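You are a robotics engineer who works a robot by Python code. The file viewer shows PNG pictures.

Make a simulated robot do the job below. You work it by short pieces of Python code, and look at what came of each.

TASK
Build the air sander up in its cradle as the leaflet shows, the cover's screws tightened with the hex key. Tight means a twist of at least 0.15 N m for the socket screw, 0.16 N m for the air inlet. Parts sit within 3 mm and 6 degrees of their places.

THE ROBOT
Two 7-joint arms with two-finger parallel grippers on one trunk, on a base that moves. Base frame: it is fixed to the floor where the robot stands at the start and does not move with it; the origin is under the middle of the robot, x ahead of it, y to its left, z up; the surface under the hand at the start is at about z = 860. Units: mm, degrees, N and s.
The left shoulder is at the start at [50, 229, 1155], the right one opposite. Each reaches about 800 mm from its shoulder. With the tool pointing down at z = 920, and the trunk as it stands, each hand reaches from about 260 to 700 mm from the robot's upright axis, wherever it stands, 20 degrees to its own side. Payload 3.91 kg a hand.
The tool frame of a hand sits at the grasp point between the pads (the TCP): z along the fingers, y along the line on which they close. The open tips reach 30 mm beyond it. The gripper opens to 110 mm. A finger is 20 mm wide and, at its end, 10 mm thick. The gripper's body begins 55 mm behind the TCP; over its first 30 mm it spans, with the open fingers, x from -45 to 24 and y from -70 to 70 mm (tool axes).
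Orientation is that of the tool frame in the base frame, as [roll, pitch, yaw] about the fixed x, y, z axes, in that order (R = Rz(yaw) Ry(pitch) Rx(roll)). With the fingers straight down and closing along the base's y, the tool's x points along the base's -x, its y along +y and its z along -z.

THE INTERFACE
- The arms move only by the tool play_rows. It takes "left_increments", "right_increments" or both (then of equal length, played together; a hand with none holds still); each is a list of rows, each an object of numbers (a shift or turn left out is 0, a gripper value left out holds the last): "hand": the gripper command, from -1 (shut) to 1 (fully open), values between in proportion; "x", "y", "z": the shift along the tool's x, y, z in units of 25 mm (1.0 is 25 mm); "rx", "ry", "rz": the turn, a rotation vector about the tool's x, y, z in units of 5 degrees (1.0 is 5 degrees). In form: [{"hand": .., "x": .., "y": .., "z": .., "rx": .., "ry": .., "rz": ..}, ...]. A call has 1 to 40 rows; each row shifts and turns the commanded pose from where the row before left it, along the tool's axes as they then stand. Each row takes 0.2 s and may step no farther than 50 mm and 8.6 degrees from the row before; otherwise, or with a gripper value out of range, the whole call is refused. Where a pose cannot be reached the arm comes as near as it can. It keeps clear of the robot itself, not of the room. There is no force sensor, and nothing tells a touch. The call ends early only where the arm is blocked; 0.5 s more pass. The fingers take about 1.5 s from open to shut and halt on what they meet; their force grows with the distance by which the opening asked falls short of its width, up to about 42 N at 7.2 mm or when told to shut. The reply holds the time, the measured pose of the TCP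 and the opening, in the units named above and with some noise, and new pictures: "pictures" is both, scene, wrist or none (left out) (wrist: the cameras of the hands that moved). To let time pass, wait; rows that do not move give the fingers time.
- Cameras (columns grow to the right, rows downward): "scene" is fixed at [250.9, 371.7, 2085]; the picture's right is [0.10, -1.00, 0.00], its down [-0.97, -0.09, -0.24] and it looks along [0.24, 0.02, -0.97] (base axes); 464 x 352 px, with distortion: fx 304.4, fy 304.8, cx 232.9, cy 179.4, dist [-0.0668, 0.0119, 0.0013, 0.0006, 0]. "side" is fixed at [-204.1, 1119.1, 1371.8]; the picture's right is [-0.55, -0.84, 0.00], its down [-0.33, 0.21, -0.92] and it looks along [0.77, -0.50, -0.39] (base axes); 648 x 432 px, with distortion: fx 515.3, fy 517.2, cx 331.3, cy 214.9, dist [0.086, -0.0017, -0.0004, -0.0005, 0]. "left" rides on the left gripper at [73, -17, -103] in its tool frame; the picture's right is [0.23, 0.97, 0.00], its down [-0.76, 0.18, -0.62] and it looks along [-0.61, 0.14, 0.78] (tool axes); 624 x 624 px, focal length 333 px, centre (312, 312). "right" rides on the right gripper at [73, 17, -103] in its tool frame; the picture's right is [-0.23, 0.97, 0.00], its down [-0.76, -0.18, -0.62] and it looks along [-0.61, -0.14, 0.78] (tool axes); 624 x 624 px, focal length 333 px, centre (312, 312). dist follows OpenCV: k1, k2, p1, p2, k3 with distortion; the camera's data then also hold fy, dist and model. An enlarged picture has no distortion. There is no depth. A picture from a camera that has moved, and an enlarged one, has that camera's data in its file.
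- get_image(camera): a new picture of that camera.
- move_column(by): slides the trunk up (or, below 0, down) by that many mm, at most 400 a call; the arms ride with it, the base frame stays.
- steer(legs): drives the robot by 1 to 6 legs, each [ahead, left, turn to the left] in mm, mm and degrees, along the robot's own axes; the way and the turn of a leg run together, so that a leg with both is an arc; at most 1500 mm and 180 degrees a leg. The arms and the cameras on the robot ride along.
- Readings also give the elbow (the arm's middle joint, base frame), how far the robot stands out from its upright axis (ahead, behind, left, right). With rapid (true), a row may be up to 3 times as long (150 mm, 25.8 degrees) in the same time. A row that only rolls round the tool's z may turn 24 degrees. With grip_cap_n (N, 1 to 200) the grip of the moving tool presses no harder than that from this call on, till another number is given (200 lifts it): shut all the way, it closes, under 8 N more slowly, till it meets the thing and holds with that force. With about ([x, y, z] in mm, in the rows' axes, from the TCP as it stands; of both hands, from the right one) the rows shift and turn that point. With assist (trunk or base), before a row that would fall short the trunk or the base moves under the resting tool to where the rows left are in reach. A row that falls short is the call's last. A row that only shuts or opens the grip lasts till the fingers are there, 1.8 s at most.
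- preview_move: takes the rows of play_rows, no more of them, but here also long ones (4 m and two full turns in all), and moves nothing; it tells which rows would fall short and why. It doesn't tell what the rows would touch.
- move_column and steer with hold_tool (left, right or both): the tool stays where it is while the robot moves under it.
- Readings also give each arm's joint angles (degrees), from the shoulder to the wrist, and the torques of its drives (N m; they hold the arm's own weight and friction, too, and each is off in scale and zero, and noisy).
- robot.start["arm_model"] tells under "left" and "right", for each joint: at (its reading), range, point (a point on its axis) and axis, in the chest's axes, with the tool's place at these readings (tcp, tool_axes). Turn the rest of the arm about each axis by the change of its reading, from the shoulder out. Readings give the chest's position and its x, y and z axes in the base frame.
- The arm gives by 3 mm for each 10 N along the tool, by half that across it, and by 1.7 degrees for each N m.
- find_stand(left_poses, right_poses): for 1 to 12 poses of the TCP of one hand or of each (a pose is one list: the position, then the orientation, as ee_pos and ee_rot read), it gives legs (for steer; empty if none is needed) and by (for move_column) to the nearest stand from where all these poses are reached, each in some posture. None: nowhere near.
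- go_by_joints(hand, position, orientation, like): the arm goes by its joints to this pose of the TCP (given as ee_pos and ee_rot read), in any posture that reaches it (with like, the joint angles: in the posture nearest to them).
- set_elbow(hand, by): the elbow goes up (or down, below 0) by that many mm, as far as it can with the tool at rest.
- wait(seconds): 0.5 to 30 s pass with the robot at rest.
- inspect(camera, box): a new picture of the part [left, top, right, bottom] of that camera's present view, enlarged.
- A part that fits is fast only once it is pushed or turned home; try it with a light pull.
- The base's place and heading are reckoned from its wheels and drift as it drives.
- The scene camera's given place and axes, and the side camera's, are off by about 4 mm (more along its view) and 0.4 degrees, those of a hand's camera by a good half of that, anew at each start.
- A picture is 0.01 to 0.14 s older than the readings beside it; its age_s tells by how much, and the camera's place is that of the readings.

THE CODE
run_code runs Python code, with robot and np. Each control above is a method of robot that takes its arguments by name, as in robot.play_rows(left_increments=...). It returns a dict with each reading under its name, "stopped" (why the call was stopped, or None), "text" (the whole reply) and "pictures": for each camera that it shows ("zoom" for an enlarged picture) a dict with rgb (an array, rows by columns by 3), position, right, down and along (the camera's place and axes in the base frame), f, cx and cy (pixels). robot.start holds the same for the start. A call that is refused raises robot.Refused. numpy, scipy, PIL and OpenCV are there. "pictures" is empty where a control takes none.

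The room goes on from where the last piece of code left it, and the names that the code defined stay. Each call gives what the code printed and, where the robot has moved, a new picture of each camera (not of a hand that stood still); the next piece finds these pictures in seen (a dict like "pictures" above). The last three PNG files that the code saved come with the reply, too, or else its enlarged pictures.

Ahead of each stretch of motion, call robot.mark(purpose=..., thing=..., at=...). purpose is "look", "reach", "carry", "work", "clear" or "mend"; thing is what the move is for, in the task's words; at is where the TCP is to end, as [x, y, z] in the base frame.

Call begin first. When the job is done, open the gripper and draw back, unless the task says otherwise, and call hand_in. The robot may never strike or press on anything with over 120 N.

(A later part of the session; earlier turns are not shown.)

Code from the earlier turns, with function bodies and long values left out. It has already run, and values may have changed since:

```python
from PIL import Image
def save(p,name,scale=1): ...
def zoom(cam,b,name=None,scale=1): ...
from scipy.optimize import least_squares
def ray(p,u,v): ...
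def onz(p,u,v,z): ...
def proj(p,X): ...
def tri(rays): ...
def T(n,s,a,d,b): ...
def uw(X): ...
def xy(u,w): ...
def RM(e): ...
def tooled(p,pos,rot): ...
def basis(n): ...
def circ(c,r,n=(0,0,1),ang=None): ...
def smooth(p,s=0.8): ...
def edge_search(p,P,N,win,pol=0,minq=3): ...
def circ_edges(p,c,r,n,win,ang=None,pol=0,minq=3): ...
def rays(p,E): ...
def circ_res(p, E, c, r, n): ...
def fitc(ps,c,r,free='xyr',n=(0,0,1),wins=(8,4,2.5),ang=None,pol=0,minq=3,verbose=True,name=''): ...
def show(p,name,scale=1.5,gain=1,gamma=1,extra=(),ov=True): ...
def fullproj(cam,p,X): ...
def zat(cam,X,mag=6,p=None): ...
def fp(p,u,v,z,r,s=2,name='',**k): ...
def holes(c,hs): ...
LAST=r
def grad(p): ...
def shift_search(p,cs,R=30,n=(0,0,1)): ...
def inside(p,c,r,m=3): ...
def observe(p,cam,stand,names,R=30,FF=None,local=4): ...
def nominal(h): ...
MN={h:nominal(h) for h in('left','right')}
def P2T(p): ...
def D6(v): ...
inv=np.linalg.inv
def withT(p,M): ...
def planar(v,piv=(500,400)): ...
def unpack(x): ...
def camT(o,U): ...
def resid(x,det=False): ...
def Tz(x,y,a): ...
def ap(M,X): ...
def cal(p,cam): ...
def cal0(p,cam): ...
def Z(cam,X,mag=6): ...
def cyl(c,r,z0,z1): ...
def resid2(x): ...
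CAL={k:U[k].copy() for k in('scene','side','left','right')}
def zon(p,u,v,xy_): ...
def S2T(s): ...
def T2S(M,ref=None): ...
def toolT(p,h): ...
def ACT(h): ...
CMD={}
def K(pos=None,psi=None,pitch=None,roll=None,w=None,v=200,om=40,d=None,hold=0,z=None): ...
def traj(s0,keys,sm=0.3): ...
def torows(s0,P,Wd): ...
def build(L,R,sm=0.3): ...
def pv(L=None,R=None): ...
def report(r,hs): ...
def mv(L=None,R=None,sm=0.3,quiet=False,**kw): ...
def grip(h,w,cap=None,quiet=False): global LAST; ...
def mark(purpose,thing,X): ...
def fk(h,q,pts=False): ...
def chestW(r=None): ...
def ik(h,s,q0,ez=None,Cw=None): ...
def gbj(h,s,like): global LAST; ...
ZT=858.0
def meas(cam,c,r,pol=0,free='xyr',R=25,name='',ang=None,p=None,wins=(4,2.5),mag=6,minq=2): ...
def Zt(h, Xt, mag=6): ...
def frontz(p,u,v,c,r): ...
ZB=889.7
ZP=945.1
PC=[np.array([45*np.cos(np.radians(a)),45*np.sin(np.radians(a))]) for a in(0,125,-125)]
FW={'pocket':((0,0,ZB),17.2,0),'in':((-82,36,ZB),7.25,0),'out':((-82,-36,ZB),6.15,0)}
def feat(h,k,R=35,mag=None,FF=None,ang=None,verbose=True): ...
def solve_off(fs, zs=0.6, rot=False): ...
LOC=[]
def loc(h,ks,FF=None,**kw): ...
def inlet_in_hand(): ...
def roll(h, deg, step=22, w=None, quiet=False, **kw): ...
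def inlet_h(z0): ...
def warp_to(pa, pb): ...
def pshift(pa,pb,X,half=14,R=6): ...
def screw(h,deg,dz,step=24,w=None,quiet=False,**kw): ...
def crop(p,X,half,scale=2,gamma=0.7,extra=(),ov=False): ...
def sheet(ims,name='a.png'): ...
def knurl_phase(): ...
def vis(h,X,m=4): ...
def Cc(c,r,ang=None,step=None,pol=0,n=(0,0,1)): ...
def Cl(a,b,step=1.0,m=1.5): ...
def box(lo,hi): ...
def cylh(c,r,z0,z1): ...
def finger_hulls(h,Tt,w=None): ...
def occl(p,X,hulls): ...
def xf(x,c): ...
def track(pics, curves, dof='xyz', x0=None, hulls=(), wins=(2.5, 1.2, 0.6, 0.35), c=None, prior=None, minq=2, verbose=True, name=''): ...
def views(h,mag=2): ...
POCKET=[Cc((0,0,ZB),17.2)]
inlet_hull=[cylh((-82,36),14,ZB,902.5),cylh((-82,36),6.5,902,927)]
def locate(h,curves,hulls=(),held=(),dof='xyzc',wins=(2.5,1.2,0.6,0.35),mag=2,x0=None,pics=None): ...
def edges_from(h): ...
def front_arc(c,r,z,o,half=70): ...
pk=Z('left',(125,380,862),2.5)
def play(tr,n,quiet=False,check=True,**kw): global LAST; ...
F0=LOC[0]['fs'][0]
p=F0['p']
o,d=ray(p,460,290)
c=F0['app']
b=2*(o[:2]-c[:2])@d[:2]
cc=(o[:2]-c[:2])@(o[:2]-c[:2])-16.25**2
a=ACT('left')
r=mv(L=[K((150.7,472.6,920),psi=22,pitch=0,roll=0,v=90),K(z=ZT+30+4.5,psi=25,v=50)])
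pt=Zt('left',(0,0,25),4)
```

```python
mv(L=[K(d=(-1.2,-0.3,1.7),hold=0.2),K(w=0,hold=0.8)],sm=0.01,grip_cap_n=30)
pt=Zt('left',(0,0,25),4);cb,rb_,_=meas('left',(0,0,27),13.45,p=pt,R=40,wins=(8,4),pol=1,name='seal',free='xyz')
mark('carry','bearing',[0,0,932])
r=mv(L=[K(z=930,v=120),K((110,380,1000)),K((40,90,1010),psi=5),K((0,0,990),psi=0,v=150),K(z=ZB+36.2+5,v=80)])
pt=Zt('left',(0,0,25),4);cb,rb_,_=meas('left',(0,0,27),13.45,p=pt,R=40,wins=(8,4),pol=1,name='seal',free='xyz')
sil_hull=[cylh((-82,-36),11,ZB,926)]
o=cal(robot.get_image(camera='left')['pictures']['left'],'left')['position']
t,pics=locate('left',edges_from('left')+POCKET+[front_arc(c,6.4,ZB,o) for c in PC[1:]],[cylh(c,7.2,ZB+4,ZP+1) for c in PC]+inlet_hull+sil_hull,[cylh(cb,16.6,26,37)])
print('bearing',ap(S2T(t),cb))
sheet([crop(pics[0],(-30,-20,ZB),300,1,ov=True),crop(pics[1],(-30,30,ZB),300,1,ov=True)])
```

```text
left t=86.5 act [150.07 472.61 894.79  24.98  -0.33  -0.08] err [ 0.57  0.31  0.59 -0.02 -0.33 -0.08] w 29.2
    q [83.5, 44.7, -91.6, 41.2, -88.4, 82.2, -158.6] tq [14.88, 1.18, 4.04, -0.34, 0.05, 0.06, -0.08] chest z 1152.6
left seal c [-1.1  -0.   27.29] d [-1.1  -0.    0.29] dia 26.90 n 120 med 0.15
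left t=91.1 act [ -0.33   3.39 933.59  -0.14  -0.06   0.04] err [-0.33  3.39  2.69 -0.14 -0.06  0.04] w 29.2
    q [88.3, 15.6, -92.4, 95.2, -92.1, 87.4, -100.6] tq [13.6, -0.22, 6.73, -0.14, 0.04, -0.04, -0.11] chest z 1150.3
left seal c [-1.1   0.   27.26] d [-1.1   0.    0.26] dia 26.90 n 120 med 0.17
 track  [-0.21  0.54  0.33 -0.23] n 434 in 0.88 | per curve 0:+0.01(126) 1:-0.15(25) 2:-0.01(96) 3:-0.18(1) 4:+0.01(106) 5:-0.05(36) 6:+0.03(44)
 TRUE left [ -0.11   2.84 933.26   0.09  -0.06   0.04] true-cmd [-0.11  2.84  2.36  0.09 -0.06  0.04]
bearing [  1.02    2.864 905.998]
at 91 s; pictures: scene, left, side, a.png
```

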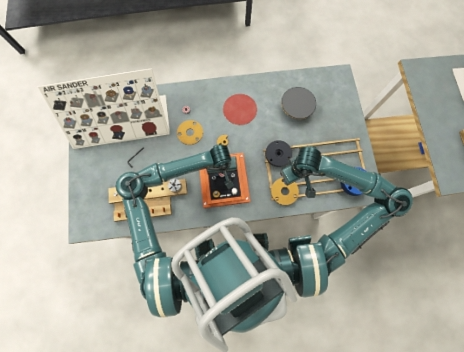

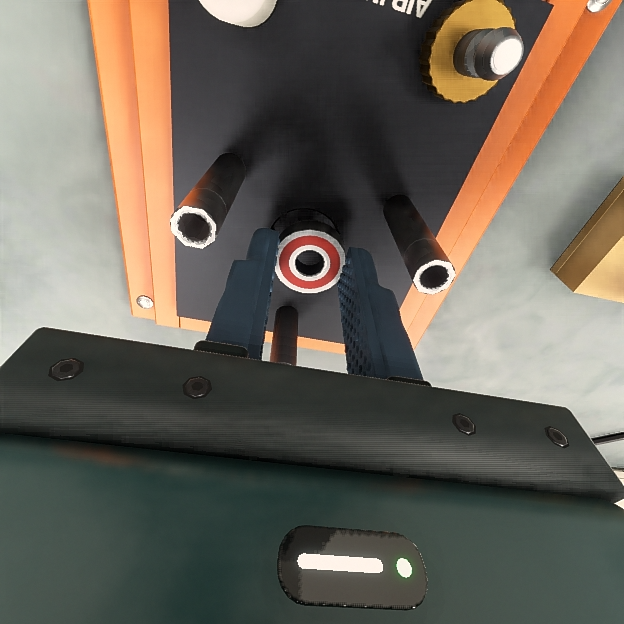

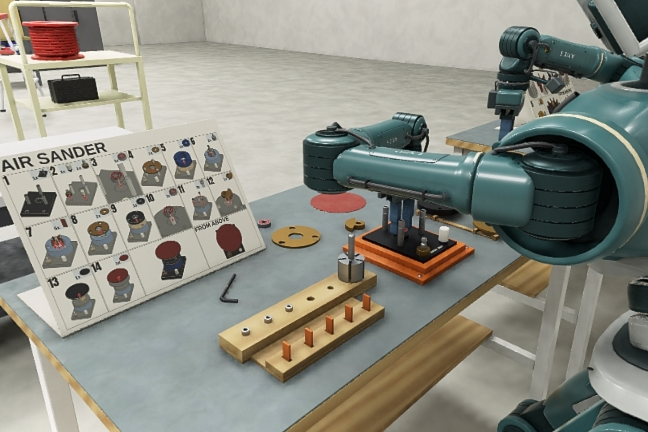

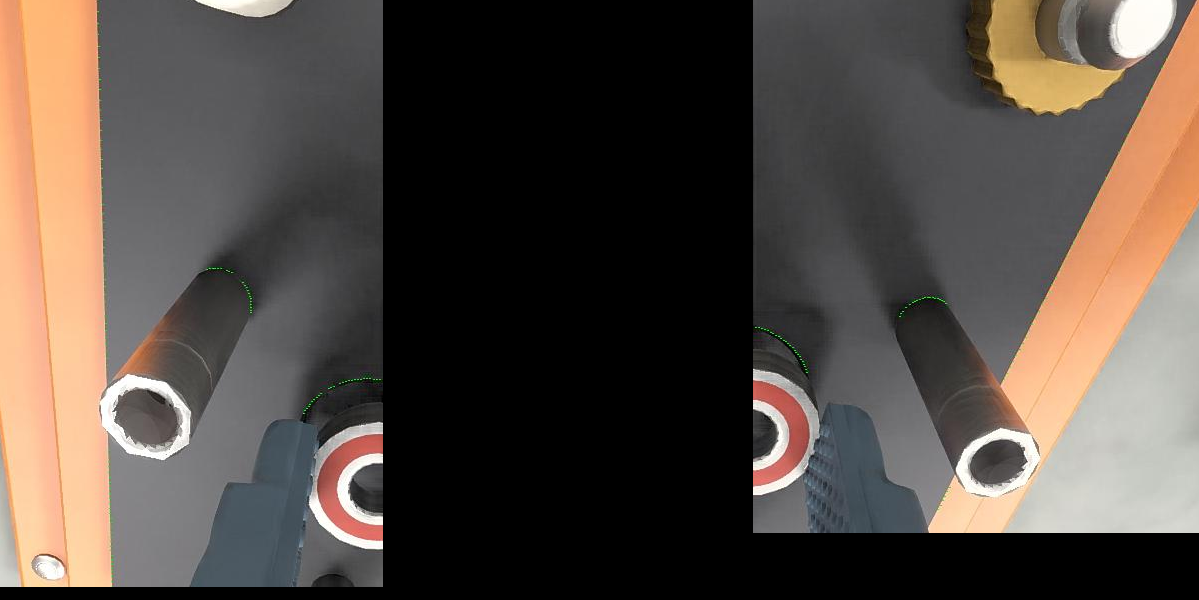

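```python
CMD['left'][:3]=t[:3]
r=mv(L=[K(d=(-1.02,-2.86,-4),v=20),K(d=(0,0,-9.3),v=15)])
def loc_base(h,held=(),extra=()):
    o=cal(robot.get_image(camera=h)['pictures'][h],h)['position']
    return locate(h,edges_from(h)+[front_arc(c,6.4,ZB,o) for c in PC]+list(extra),[cylh(c,7.2,ZB+4,ZP+1) for c in PC]+inlet_hull+sil_hull,held)
pt=Zt('left',(0,0,25),4);cb,rb_,_=meas('left',(0,0,27),13.45,p=pt,R=40,wins=(8,4),pol=1,name='seal',free='xyz')
t,pics=loc_base('left',[cylh(cb,17.6,26,37)]);print('bearing',ap(S2T(t),cb))
sheet([crop(pt,(0,0,27),250,1,gamma=.55)])
```

```text
left t=92.5 act [ -0.06  -1.87 920.51  -0.15  -0.25  -0.03] err [ 1.07 -1.86  0.55 -0.15 -0.25 -0.03] w 29.2
    q [87.1, 14.8, -93.3, 94.6, -93.3, 86.3, -100.3] tq [12.84, -0.73, 5.98, 0.18, 0.02, -0.21, -0.06] chest z 1150.3
left seal c [-1.11 -0.01 27.27] d [-1.11 -0.01  0.27] dia 26.90 n 120 med 0.18
 track  [ 1.01 -0.92 -0.05 -0.29] n 284 in 0.96 | per curve 0:+0.00(125) 2:+0.00(93) 3:-0.07(4) 4:+0.04(26) 5:+0.03(36)
 TRUE left [ -1.08  -0.95 920.56   0.13  -0.25  -0.03] true-cmd [ 0.06 -0.94  0.6   0.13 -0.25 -0.03]
bearing [  0.152  -0.971 893.3  ]
at 93 s; pictures: scene, left, side, a.png
```

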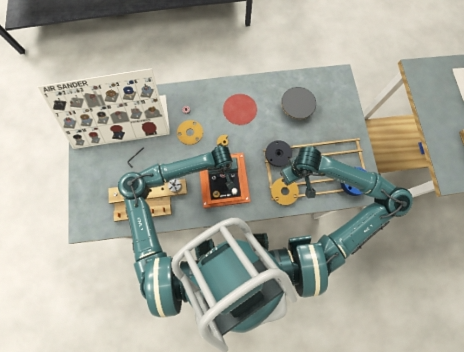

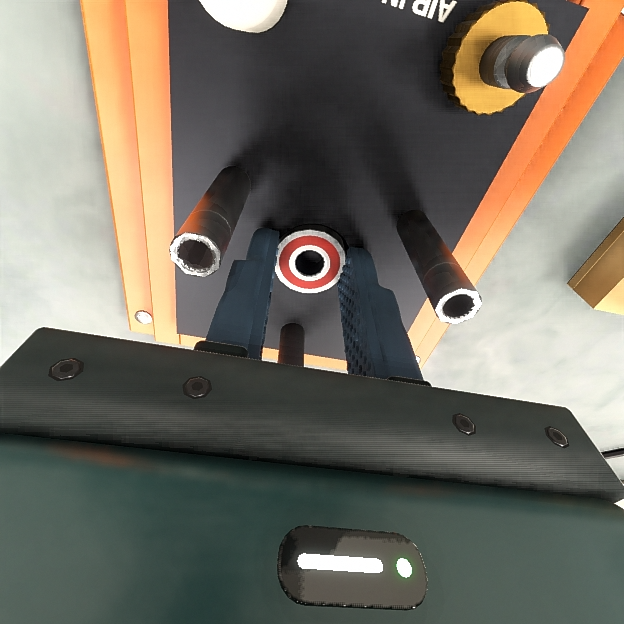

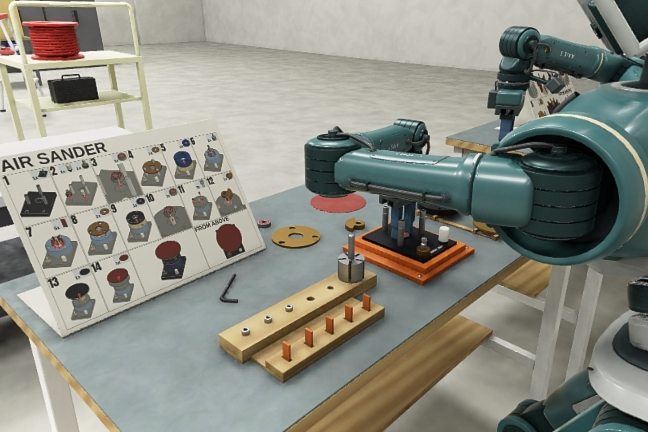

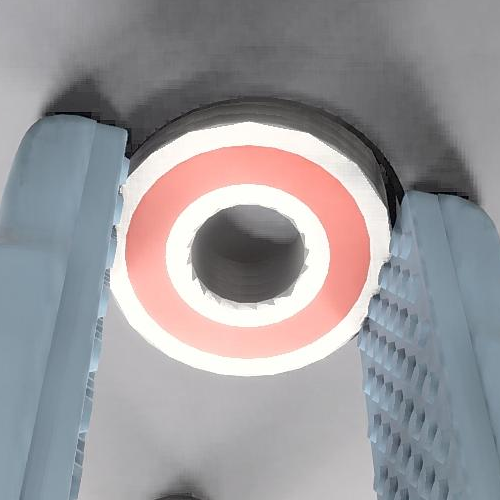

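```python
mark('work','bearing',[0,0,924])
grip('left',38,quiet=True)
r=mv(L=[K((-0.3,0.3,930),v=50),K(w=12,hold=0.4),K(z=918.3,v=20)],sm=0.2)
mark('reach','lower brass plate',[190,150,890])
r=mv(L=[K(z=960,v=100)],quiet=True) if False else None
t,pics=loc_base('left',[cylh((0,0),17.6,26,37)])
ps=Z('side',(0,0,900));sheet([crop(ps,(0,0,895),230,3)])
```

```text
left t=94.7 act [  0.23  -2.72 923.21  -0.16  -0.27  -0.12] err [ 0.53 -3.02  4.91 -0.16 -0.27 -0.12] w 12.3
    q [87.3, 14.7, -93.0, 94.4, -93.1, 86.4, -100.4] tq [8.2, 0.5, 1.99, 0.38, 0.17, -0.12, -0.02] chest z 1150.0
 track  [ 0.73 -0.62 -0.9  -0.36] n 347 in 0.97 | per curve 0:-0.00(132) 1:-0.02(22) 2:+0.00(112) 3:-0.01(4) 4:+0.06(8) 5:+0.01(43) 6:-0.01(26)
 TRUE left [ -0.5   -2.1  924.11   0.2   -0.27  -0.12] true-cmd [-0.2  -2.4   5.81  0.2  -0.27 -0.12]
at 95 s; pictures: scene, left, side, a.png
```

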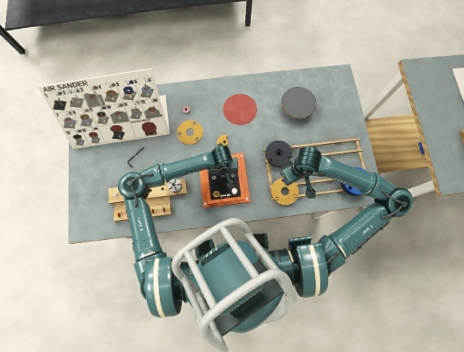

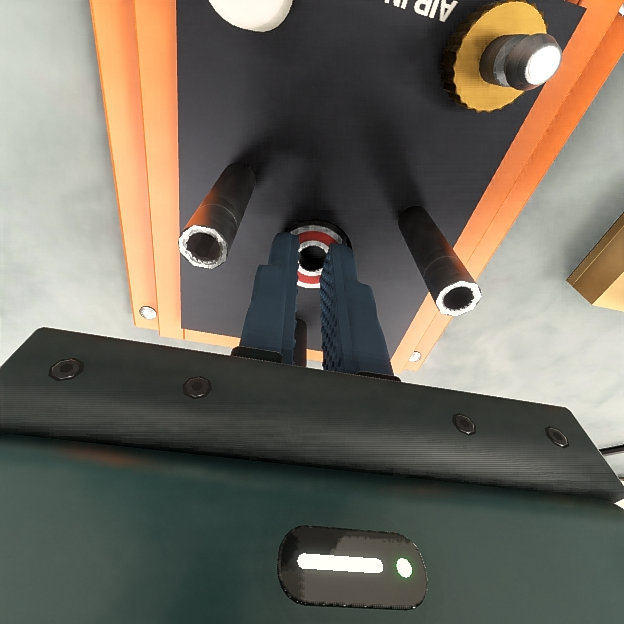

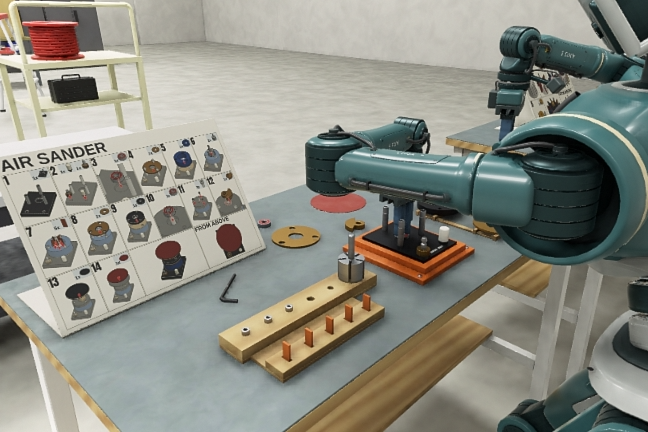

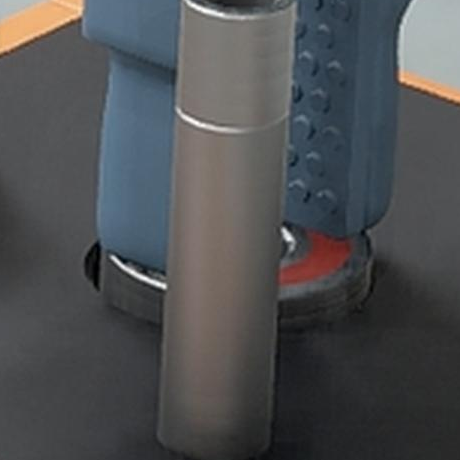

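```python
CMD['left'][:3]+=[-0.2,-2.4,-1.0]
def plate_curves(c,yaw,z,rin=17.5,rh=7.55,ro=55.9,n=(0,0,1),cin=(0,0),s=1):
    cs=[Cc((c[0],c[1],z),ro,step=1.5),Cc((c[0]+cin[0],c[1]+cin[1],z),rin)]
    for a in(0,125,-125): cs.append(Cc((c[0]+45*np.cos(np.radians(yaw+a)),c[1]+45*np.sin(np.radians(yaw+a)),z),rh))
    return cs
def dirv(a): return np.array([np.cos(np.radians(a)),np.sin(np.radians(a))])
c1=np.array([207.4,119.2]);g=c1+34.5*dirv(183.5)
r=mv(L=[K(z=990,v=140),K((100,70,1000),psi=50,w=56),K((*g,940),psi=88),K(z=906,psi=93.5,v=45)])
t,pics=locate('left',plate_curves(c1,93.5,862.2))
sheet([crop(pics[2],(*c1,862),300,1,ov=True)])
```

```text
left t=98.8 act [173.36 118.57 906.39  93.28   0.07  -0.1 ] err [ 0.39  1.47  0.39 -0.22  0.07 -0.1 ] w 56.0
    q [85.4, 14.4, -91.9, 52.5, -91.7, 84.8, -48.6] tq [16.57, -0.4, 5.02, -0.26, 0.07, -0.08, -0.05] chest z 1150.4
 track  [ 0.81 -0.06  1.34  0.28] n 815 in 0.78 | per curve 0:-0.03(350) 1:+0.04(234) 2:+0.00(40) 3:+0.11(77) 4:+0.18(114)
 TRUE left [172.55 118.63 905.05  93.     0.07  -0.1 ] true-cmd [-0.41  1.53 -0.95 -0.5   0.07 -0.1 ]
at 99 s; pictures: scene, left, side, a.png
```

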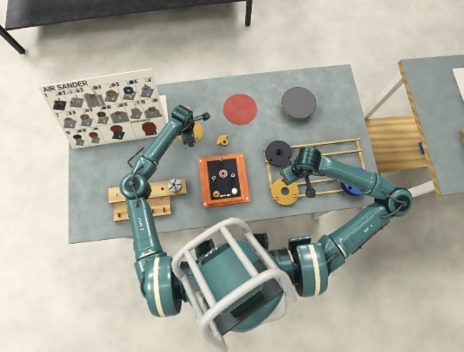

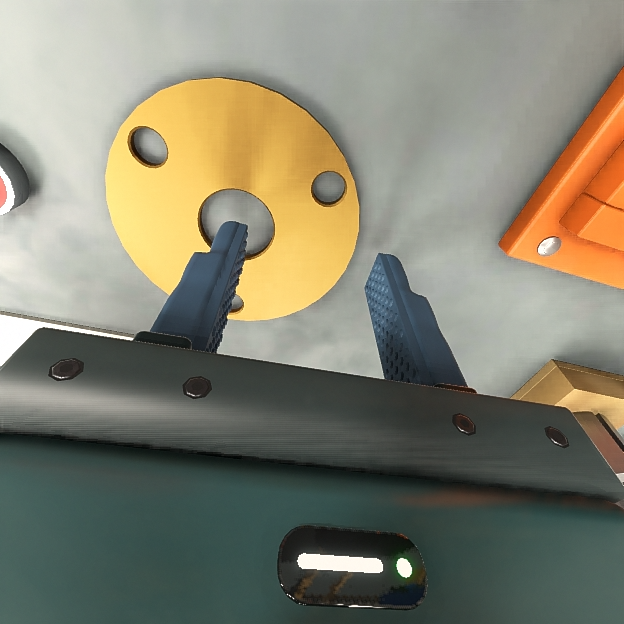

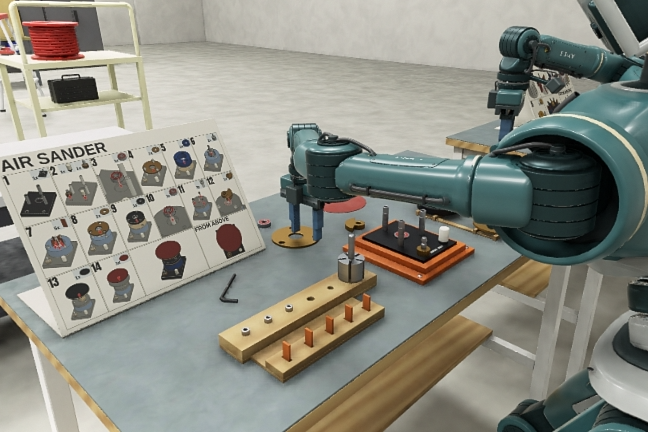

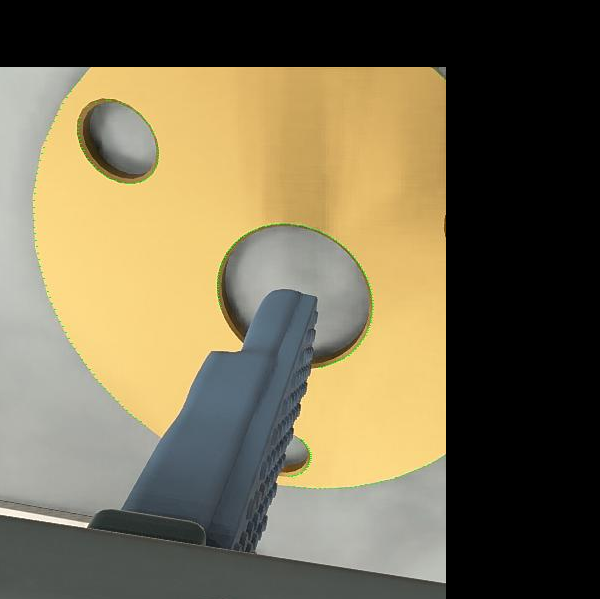

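```python
a=ACT('left');off=(a-t)[:3];zz=862.2+off[2];cc=c1+off[:2]
pz=Z('left',(*cc,zz),2.2)
fh=finger_hulls('left',S2T(a))
def fit_r(pics,c,r,hulls,wins=(0.8,0.4)):
    Es=[]
    for w in wins:
        Es=[]
        for p in pics:
            ang=np.arange(0,360,2.);ang=ang[~occl(p,circ(c,r,ang=ang),hulls)];k=p['f']/((np.array(c)-p['position'])@p['along'])
            Es.append(circ_edges(p,np.array(c),r,(0,0,1),max(2,w*k),ang) if len(ang) else np.zeros((0,2)))
        s=least_squares(lambda v:np.concatenate([circ_res(p,E,np.array([v[0],v[1],c[2]]),v[2],(0,0,1)) for p,E in zip(pics,Es) if len(E)]),[c[0],c[1],r],loss='cauchy',f_scale=0.6)
        c=np.array([s.x[0],s.x[1],c[2]]);r=s.x[2]
    return c,r
co,ro=fit_r([pz],(*cc,zz),55.9,fh);ci,ri=fit_r([pz],(*cc,zz),17.5,fh);print(co,ro,ci,ri)
for an in(0,125,-125):
    ch,rh=fit_r([pz],(*(cc+45*dirv(93.5+an)),zz),7.6,fh);d=(ch-co)[:2];print(np.linalg.norm(d),np.degrees(np.arctan2(d[1],d[0])),rh)
sheet([Image.new('RGB',(8,8))])
```

```text
[208.243 119.288 863.536] 55.87408382776667 [208.2   119.322 863.536] 17.54837063212344
44.96434799241793 93.56174703266846 7.738006246001471
45.06358494039617 -141.55032418301371 7.721739452263122
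45.015868595021715 -31.36857039802494 7.732047502492207
at 99 s; pictures: a.png
```

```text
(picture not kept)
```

```python
def plate_curves(c,yaw,z,rin=17.55,rh=7.73,ro=55.87,cin=(0,0)):
    cs=[Cc((c[0],c[1],z),ro,step=1.5),Cc((c[0]+cin[0],c[1]+cin[1],z),rin)]
    for a in(0,125,-125): cs.append(Cc((*(np.array(c[:2])+45*dirv(yaw+a)),z),rh))
    return cs
mv(L=[K(d=(0.4,-1.3,-6),v=40),K(d=(0,0,-10.2),v=25),K(w=0,hold=0.8)],sm=0.2,grip_cap_n=200)
mark('carry','lower brass plate',[0,34.5,985])
r=mv(L=[K(d=(0,0,25),v=60)])
# part frames: origin at top centre, x to the lone hole, z up
HELD={}
def held_fit(h,curves,Tp0,dof='xyzabc',wins=(2.5,1.2,0.6,0.35),mag=2,hulls=(),name='held'):
    # Tp0: part in the tool frame
    Mt=MN[h]@D6(CAL[h]);A=inv(Tp0)
    pics=[withT(p,A@Mt) for p in views(h,mag)]
    x=track(pics,curves,dof,hulls=finger_hulls(h,A)+list(hulls),wins=wins,c=(0,0,0),name=name)
    Tp=Tp0@xf(x,np.zeros(3));HELD[h]=Tp;print('  part in tool',Tp[:3,3].round(2),'tilt',np.degrees(Tp[:2,2]).round(2));return Tp,pics
PLATE=plate_curves((0,0),0,0)
Tp0=inv(S2T([*g,888.8,93.5,0,0]))@Tz(*c1,93.5)@D6([0,0,862.2,0,0,0])
Tp,pics=held_fit('left',PLATE,Tp0)
ps=Z('side',(*c1,880));sheet([crop(ps,(*c1,885),(400,200),2)])
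```

```text
left t=100.5 act [173.24 117.3  893.35  93.14  -0.04  -0.02] err [-0.13  1.51  3.55 -0.36 -0.04 -0.02] w 0.1
    q [84.2, 13.6, -92.3, 51.1, -92.1, 83.7, -49.2] tq [13.12, -0.54, 3.25, 0.03, 0.1, -0.1, -0.08] chest z 1150.5
left t=101.7 act [172.52 116.02 914.11  93.1   -0.02  -0.04] err [-0.84  0.23 -0.69 -0.4  -0.02 -0.04] w 0.1
    q [86.2, 14.3, -91.6, 52.7, -91.4, 85.8, -48.4] tq [16.78, -0.34, 5.23, -0.26, 0.12, 0.05, -0.1] chest z 1150.4
 track held [ 1.03 -0.25 -4.28 -9.97 -0.16 -3.46] n 209 in 0.56 | per curve 0:+0.01(41) 1:+0.09(29) 2:-0.06(33) 3:+0.02(63) 4:-0.04(43)
  part in tool [ -1.03 -34.75  30.88] tilt [-0.14  9.92]
at 102 s; pictures: scene, left, side, a.png
```

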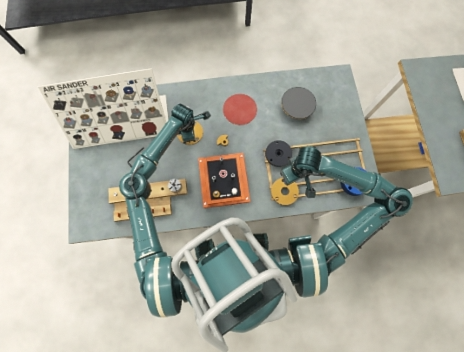

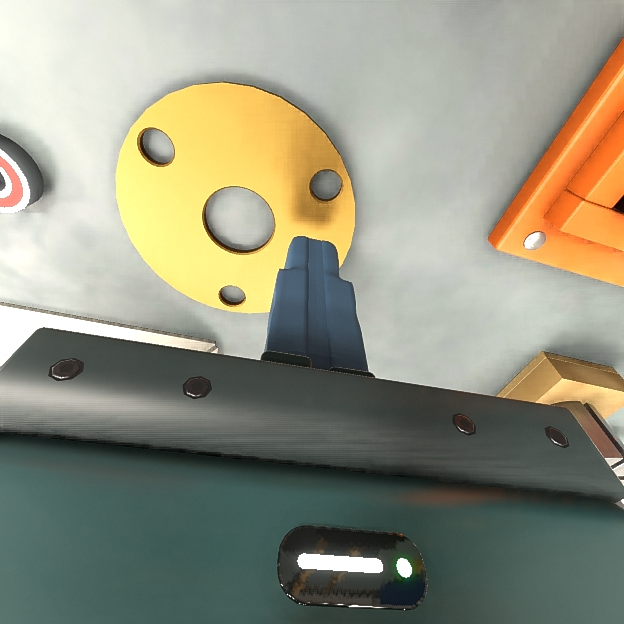

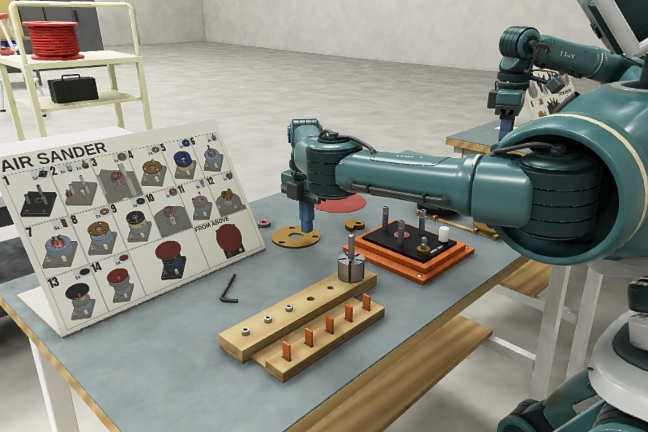

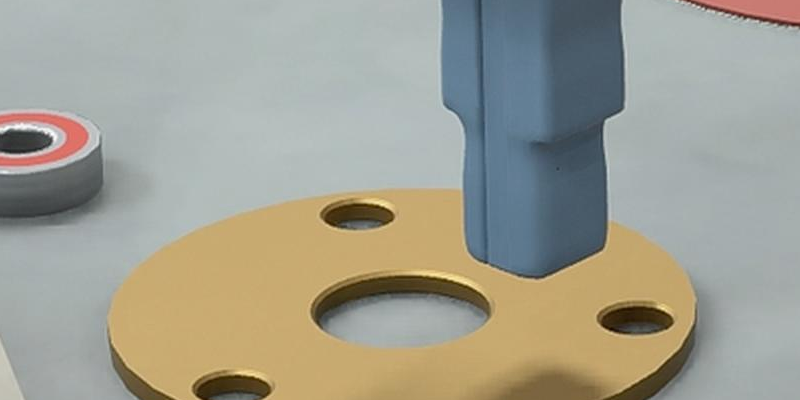

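```python
t,pics=locate('left',plate_curves(c1,93.5,862.2))
mark('mend','lower brass plate',[*g,888.6])
d=np.array([*g,888.6])-t[:3]
r=mv(L=[K(d=(d[0],d[1],d[2]+12),w=56,hold=0.8),K(d=(0,0,-12),v=25)],sm=0.2)
t,pics=locate('left',plate_curves(c1,93.5,862.2))
sheet([crop(pics[2],(*c1,862),250,1)])
```

```text
track  [ 0.07 -0.35 -0.25 -0.03] n 1048 in 0.94 | per curve 0:-0.01(335) 1:-0.00(316) 2:-0.02(140) 3:-0.01(117) 4:-0.01(140)
 TRUE left [172.45 116.37 914.36  93.14  -0.02  -0.04] true-cmd [-0.91  0.58 -0.44 -0.36 -0.02 -0.04]
left t=103.7 act [172.87 117.8  889.35  93.25  -0.04   0.01] err [-1.01  1.29  0.32 -0.25 -0.04  0.01] w 56.6
    q [84.0, 13.9, -92.3, 51.5, -92.2, 83.4, -49.1] tq [16.82, 0.38, 5.13, 0.23, 0.1, -0.02, -0.07] chest z 1150.4
 track  [ 0.3  -0.1   0.02  0.1 ] n 845 in 0.93 | per curve 0:-0.01(335) 1:-0.01(230) 2:-0.02(27) 3:+0.00(113) 4:-0.01(140)
 TRUE left [172.57 117.91 889.33  93.15  -0.04   0.01] true-cmd [-1.3   1.39  0.29 -0.35 -0.04  0.01]
at 104 s; pictures: scene, left, side, a.png
```

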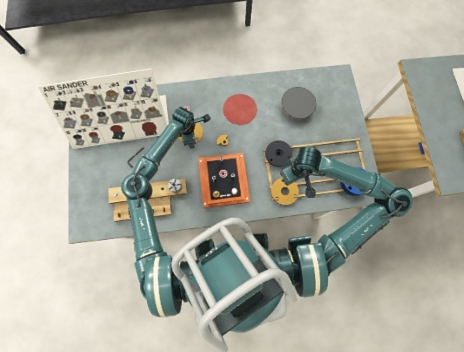

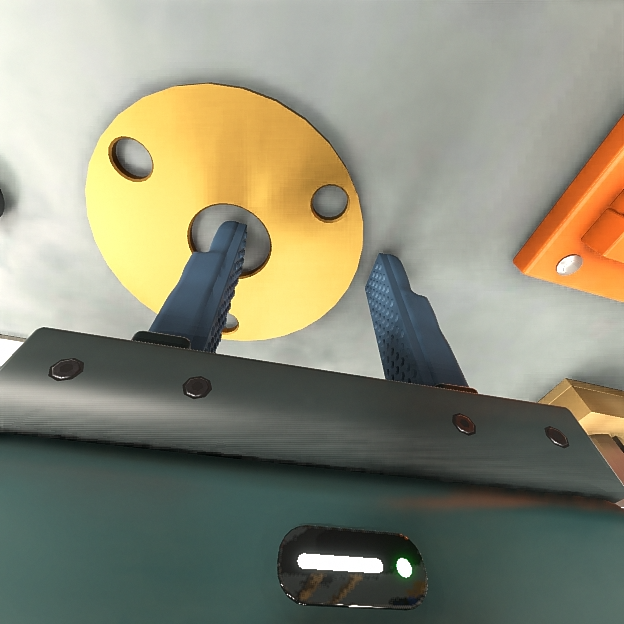

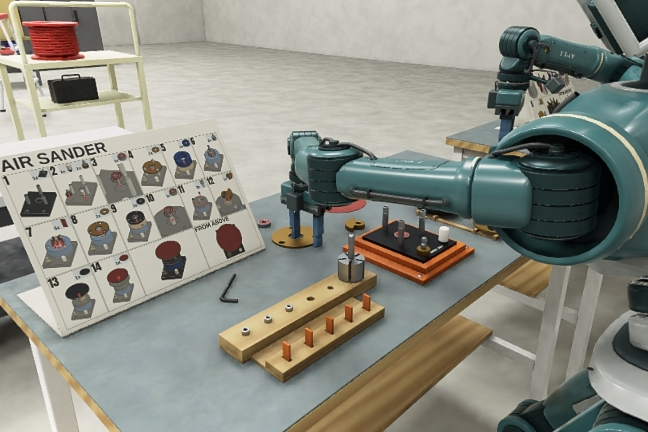

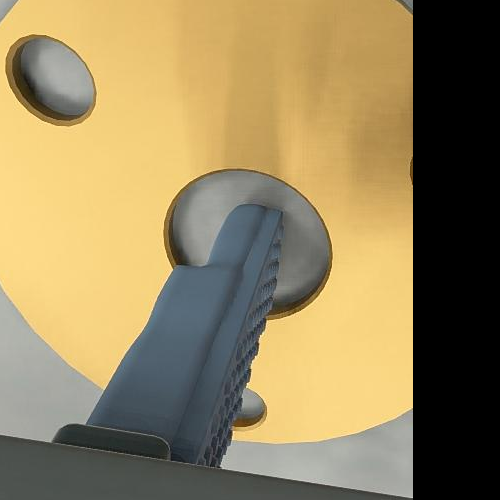

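```python
mv(L=[K(d=(0.3,-0.6,-0.9),hold=0.2),K(w=0,hold=0.8)],sm=0.01,grip_cap_n=200)
mark('carry','lower brass plate',[0,34.5,985])
r=mv(L=[K(d=(0,0,25),v=60)])
Tp,pics=held_fit('left',PLATE,Tp0)
ps=Z('side',(*c1,880));sheet([crop(ps,(*c1,885),(400,200),2)])
```

```text
left t=105.1 act [173.05 117.45 889.5   93.23   0.08   0.03] err [-1.12  1.54  1.37 -0.27  0.08  0.03] w 41.8
    q [83.9, 13.6, -92.3, 51.1, -92.3, 83.3, -49.2] tq [16.92, -0.45, 4.81, -0.15, 0.05, -0.08, -0.02] chest z 1150.4
left t=106.3 act [173.91 116.17 913.77  93.28   0.13   0.11] err [-0.26  0.25  0.63 -0.22  0.13  0.11] w 41.8
    q [86.1, 14.2, -91.5, 52.5, -91.4, 85.6, -48.5] tq [19.3, 0.1, 6.14, -0.03, -0.01, -0.1, -0.14] chest z 1150.4
 track held [ 0.23 -0.44  0.34 -0.04  0.07  0.01] n 773 in 0.93 | per curve 0:-0.01(303) 1:-0.01(212) 3:-0.01(118) 4:-0.02(140)
  part in tool [ -0.23 -34.94  26.26] tilt [-0.07  0.04]
at 106 s; pictures: scene, left, side, a.png
```

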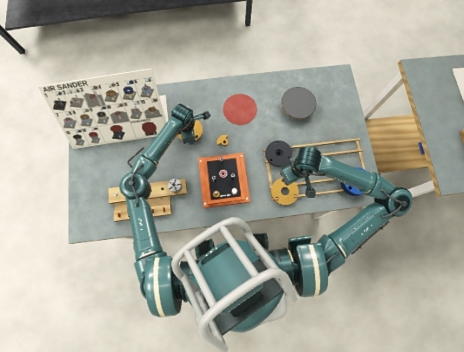

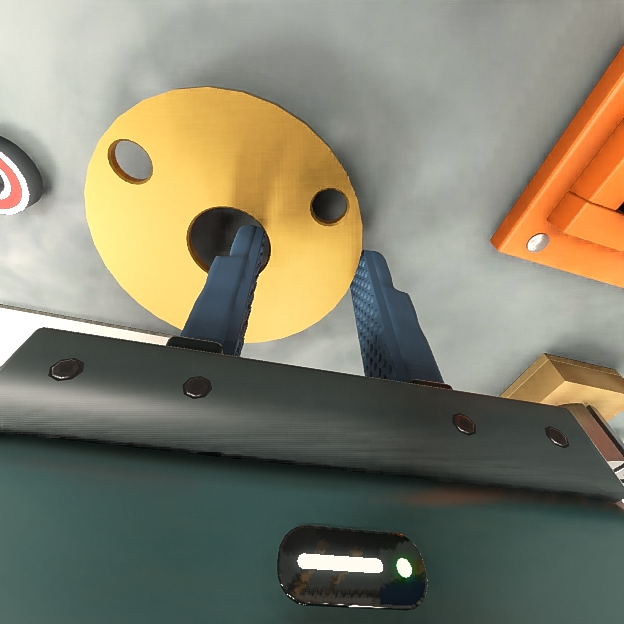

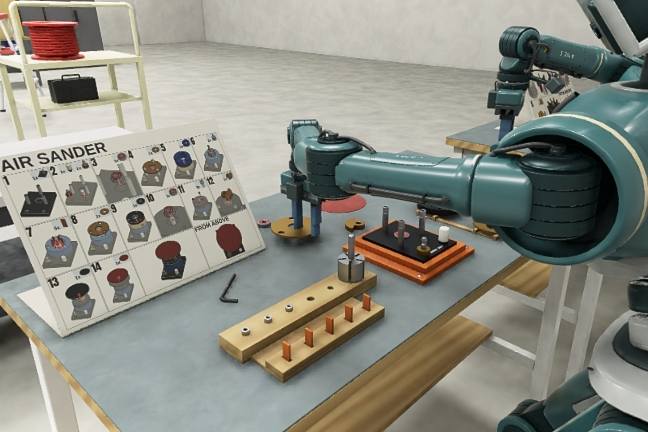

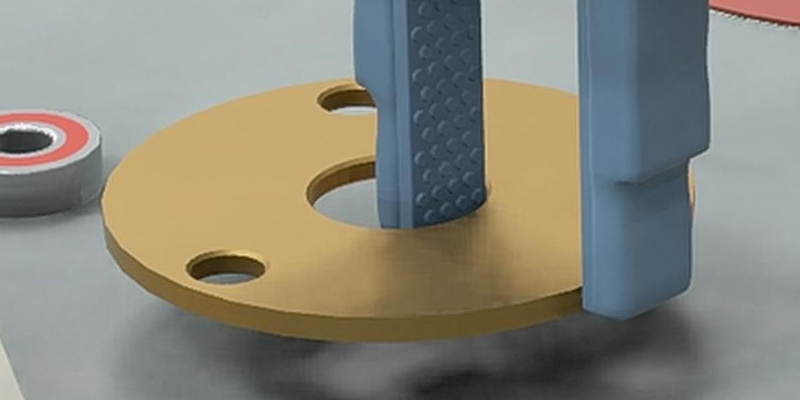

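```python
def tcp_for(h,Tpart,ref=None): return T2S(Tpart@inv(HELD[h]),CMD[h] if ref is None else np.array([0,0,0,ref,0,0.]))
def partT(x,y,z,yaw=0): return Tz(x,y,yaw)@D6([0,0,z,0,0,0])
s=tcp_for('left',partT(0,0,953.7),0);print(s)
yo=CMD['left'][3]-93.2
r=mv(L=[K(z=1000,v=140,psi=85),K((s[0]+15,s[1]+8,1005),psi=12,v=150),K((s[0],s[1],s[2]+12),psi=s[3]+yo,v=60,om=30),K(z=s[2],v=25)])
Tp,pics=held_fit('left',PLATE,Tp)
a=ACT('left')
pz=[Z('left',(*c,ZP),5) for c in PC[1:]]
sheet([crop(p,(*c,ZP),200,0.8) for p,c in zip(pz,PC[1:])]+[crop(Z('side',(0,0,940)),(0,0,940),(300,200),1.5)])
```

```text
[ -0.254  34.923 979.98   -0.008  -0.066   0.042]
left t=110.3 act [ -0.56  35.31 979.98   0.38  -0.2    0.07] err [-0.31  0.38 -0.    0.09 -0.2   0.07] w 41.8
    q [92.1, 21.4, -88.3, 99.7, -87.8, 92.2, -101.5] tq [14.59, -0.33, 7.58, -0.6, 0.06, -0.17, -0.03] chest z 1148.5
 track held [ 0.01 -0.01  0.    0.    0.05  0.02] n 739 in 0.91 | per curve 0:-0.01(296) 1:-0.01(209) 3:-0.00(98) 4:-0.02(136)
  part in tool [ -0.24 -34.95  26.25] tilt [-0.12  0.04]
at 110 s; pictures: scene, left, side, a.png
```

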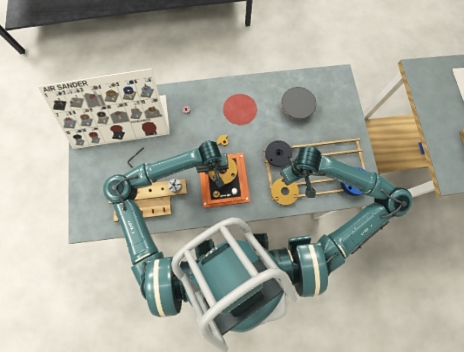

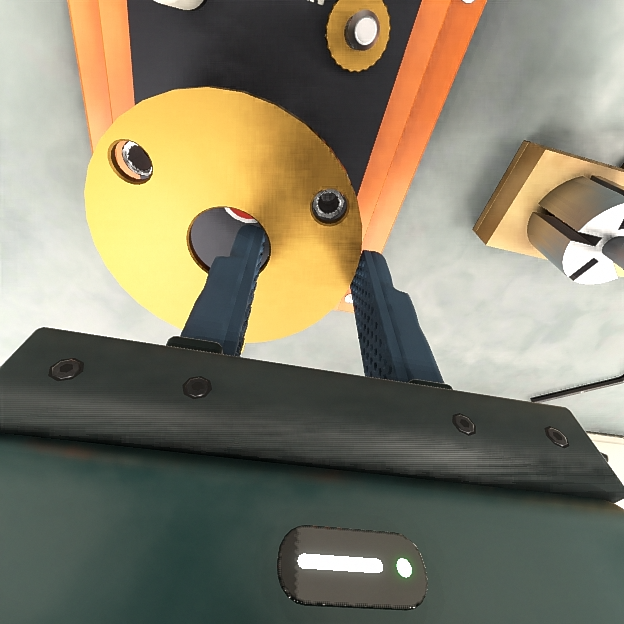

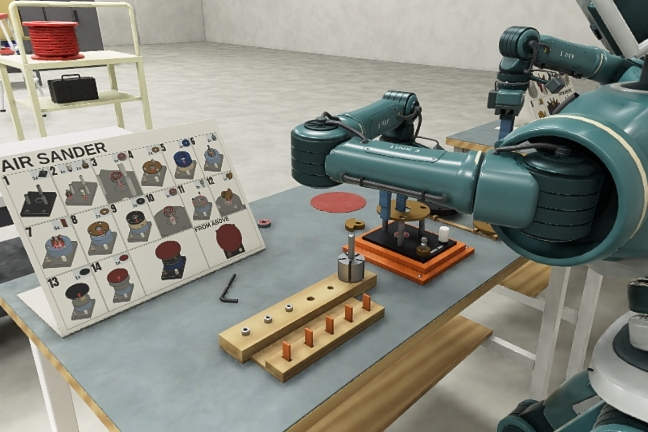

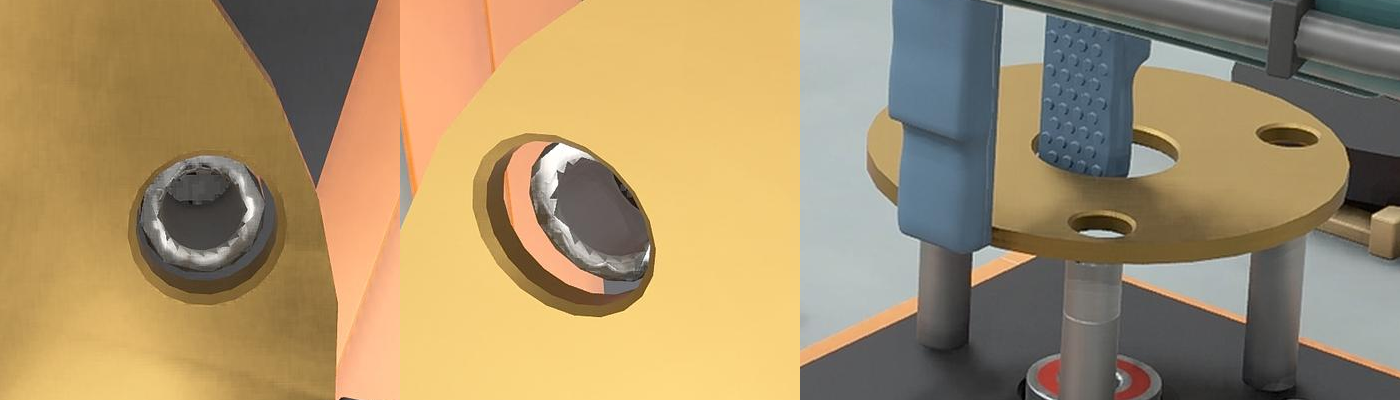

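```python
INLET=[Cc((-82,36,901.6),12.6),Cc((-82,36,925.6),3.28)]
def far_arc(c,r,z,o,half=70):
    a0=np.degrees(np.arctan2(o[1]-c[1],o[0]-c[0]))+180;return Cc((c[0],c[1],z),r,ang=a0+np.arange(-half,half,4.))
def held_hull(h,r,z0,z1): return ap(HELD[h],cylh((0,0),r,z0,z1))
o=pz[0]['position']
t,pics=locate('left',edges_from('left')+INLET,sil_hull,[held_hull('left',57,-4.5,0)])
P=S2T(t)@HELD['left'];print('plate',P[:3,3],np.degrees(np.arctan2(P[1,0],P[0,0])))
off=(ACT('left')-t)[:3]
for p,c in zip(pz,PC[1:]):
    x=track([p],[far_arc(c,6.2,944.9,o)],'xy',x0=np.r_[off,0,0,0],wins=(1,.5,.3),name='post');print(x[:3]-off)
sheet([crop(p,(*c,ZP),200,1.2,ov=True) for p,c in zip(pz,PC[1:])])
```

```text
track  [ 1.29  0.17  0.46 -0.27] n 192 in 0.78 | per curve 0:-0.00(25) 2:-0.00(85) 4:+0.10(71) 5:+0.09(11)
 TRUE left [ -1.85  35.13 979.52   0.65  -0.2    0.07] true-cmd [-1.6   0.2  -0.46  0.36 -0.2   0.07]
plate [ -1.124   0.217 953.225] 0.6756996948052849
 track post [0.5  0.03] n 19 in 0.58 | per curve 0:+0.01(19)
[-0.793 -0.147  0.   ]
 track post [ 1.01 -0.06] n 35 in 0.83 | per curve 0:+0.01(35)
[-0.281 -0.24   0.   ]
at 110 s; pictures: a.png
```

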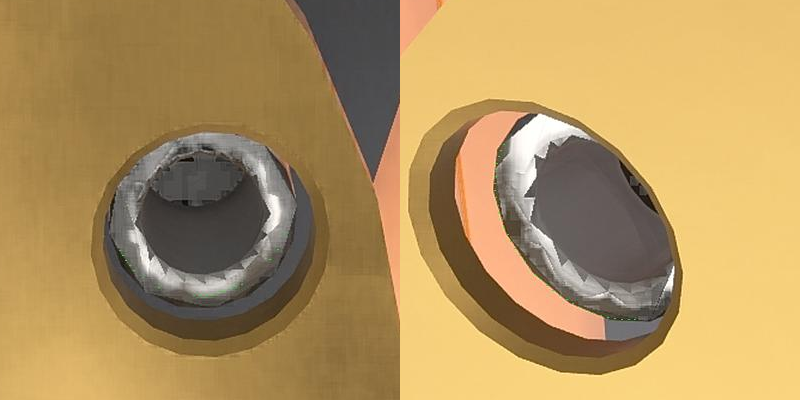

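```python
def corr(h,t,Tpart,tilt=False):
    s=T2S(Tpart@inv(HELD[h]),t);d=s-t
    if not tilt: d[4:]=0
    return d
d=corr('left',t,partT(-0.2,0,951,0.05));print(d)
r=mv(L=[K(d=d,v=10,hold=0.4),K(d=(0,0,-12),v=15)])
Tp,pics=held_fit('left',PLATE,Tp)
t,pics=locate('left',edges_from('left')+INLET,sil_hull,[held_hull('left',57,-4.5,0)])
P=S2T(t)@HELD['left'];print('plate',P[:3,3],np.degrees(np.arctan2(P[1,0],P[0,0])))
sheet([crop(Z('side',(0,0,930)),(0,0,935),(300,200),1.5)])
```

```text
[ 1.344 -0.196 -2.245 -0.626  0.     0.   ]
left t=112.2 act [  1.96  36.16 965.51  -0.56   0.15  -0.01] err [ 0.88  1.43 -0.23 -0.23  0.15 -0.01] w 41.8
    q [90.7, 21.4, -89.2, 99.2, -89.1, 90.9, -103.0] tq [14.97, 0.3, 7.59, -0.71, -0.35, 0.06, -0.11] chest z 1148.5
 track held [ 0.02 -0.    0.   -0.05  0.15 -0.02] n 717 in 0.87 | per curve 0:-0.00(296) 1:-0.01(211) 3:+0.01(100) 4:-0.02(110)
  part in tool [ -0.26 -34.95  26.25] tilt [-0.26  0.08]
 track  [ 2.04  0.9   0.3  -0.31] n 184 in 0.76 | per curve 0:+0.00(26) 2:-0.00(83) 4:+0.14(67) 5:-0.08(8)
 TRUE left [ -0.07  35.25 965.21  -0.25   0.15  -0.01] true-cmd [-1.16  0.52 -0.52  0.08  0.15 -0.01]
plate [ -0.034   0.294 938.97 ] -0.24922674040510667
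at 112 s; pictures: scene, left, side, a.png
```

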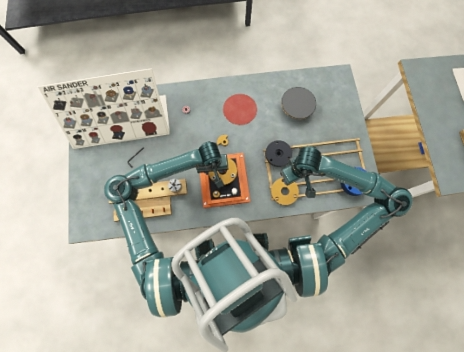

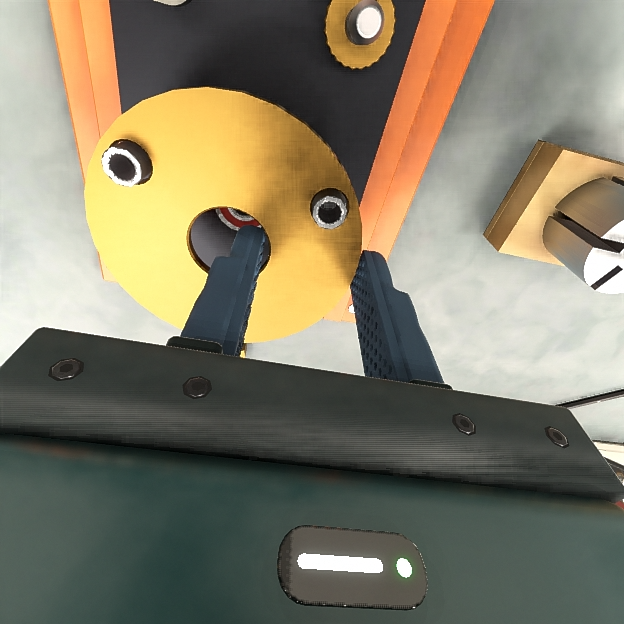

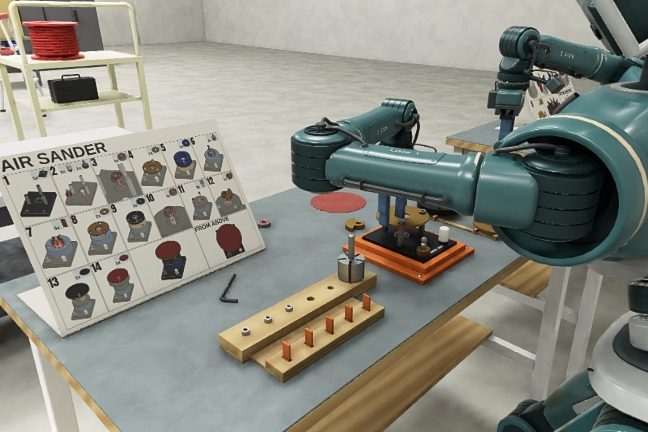

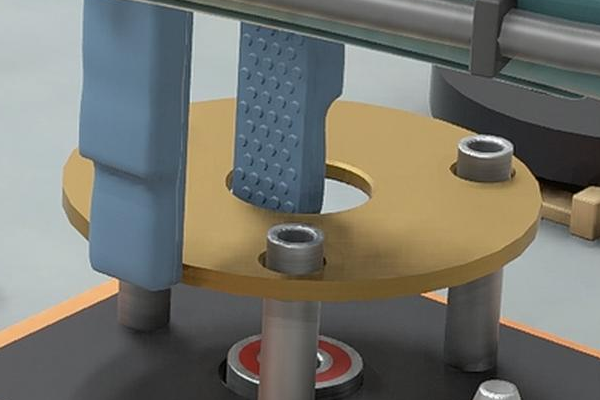

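```python
r=mv(L=[K(d=(0,-0.2,-34),v=50),K(d=(0,0,-6.3),v=20)])
mark('clear','lower brass plate',[0,35,1000])
grip('left',54,quiet=True)
ps=Z('side',(0,0,900));im1=crop(ps,(0,0,895),(330,200),1.6)
CMD['right']=CMD['right']+0
cb_=np.array([-100,-529.5]);gb=cb_+[-39.6,0]
Lk=[K(z=1005,v=140),K((-15,110,1040),psi=10,w=30),K((-30,195,1030),psi=20)]
Rk=[K((-120,-420,1030),psi=-50,w=48),K((*gb,985),psi=-85),K(z=955,psi=-90,v=45)]
pv(L=Lk,R=Rk)
sheet([im1])
```

```text
left t=113.9 act [  0.52  37.12 923.96  -0.56  -0.08  -0.17] err [-0.57  2.6  -1.48 -0.23 -0.08 -0.17] w 41.8
    q [86.9, 21.6, -91.9, 99.2, -93.4, 87.3, -102.9] tq [14.52, 1.03, 6.87, -0.48, -0.31, 0.54, -0.18] chest z 1148.5
18 rows: every row is in reach
at 115 s; pictures: scene, left, side, a.png
```

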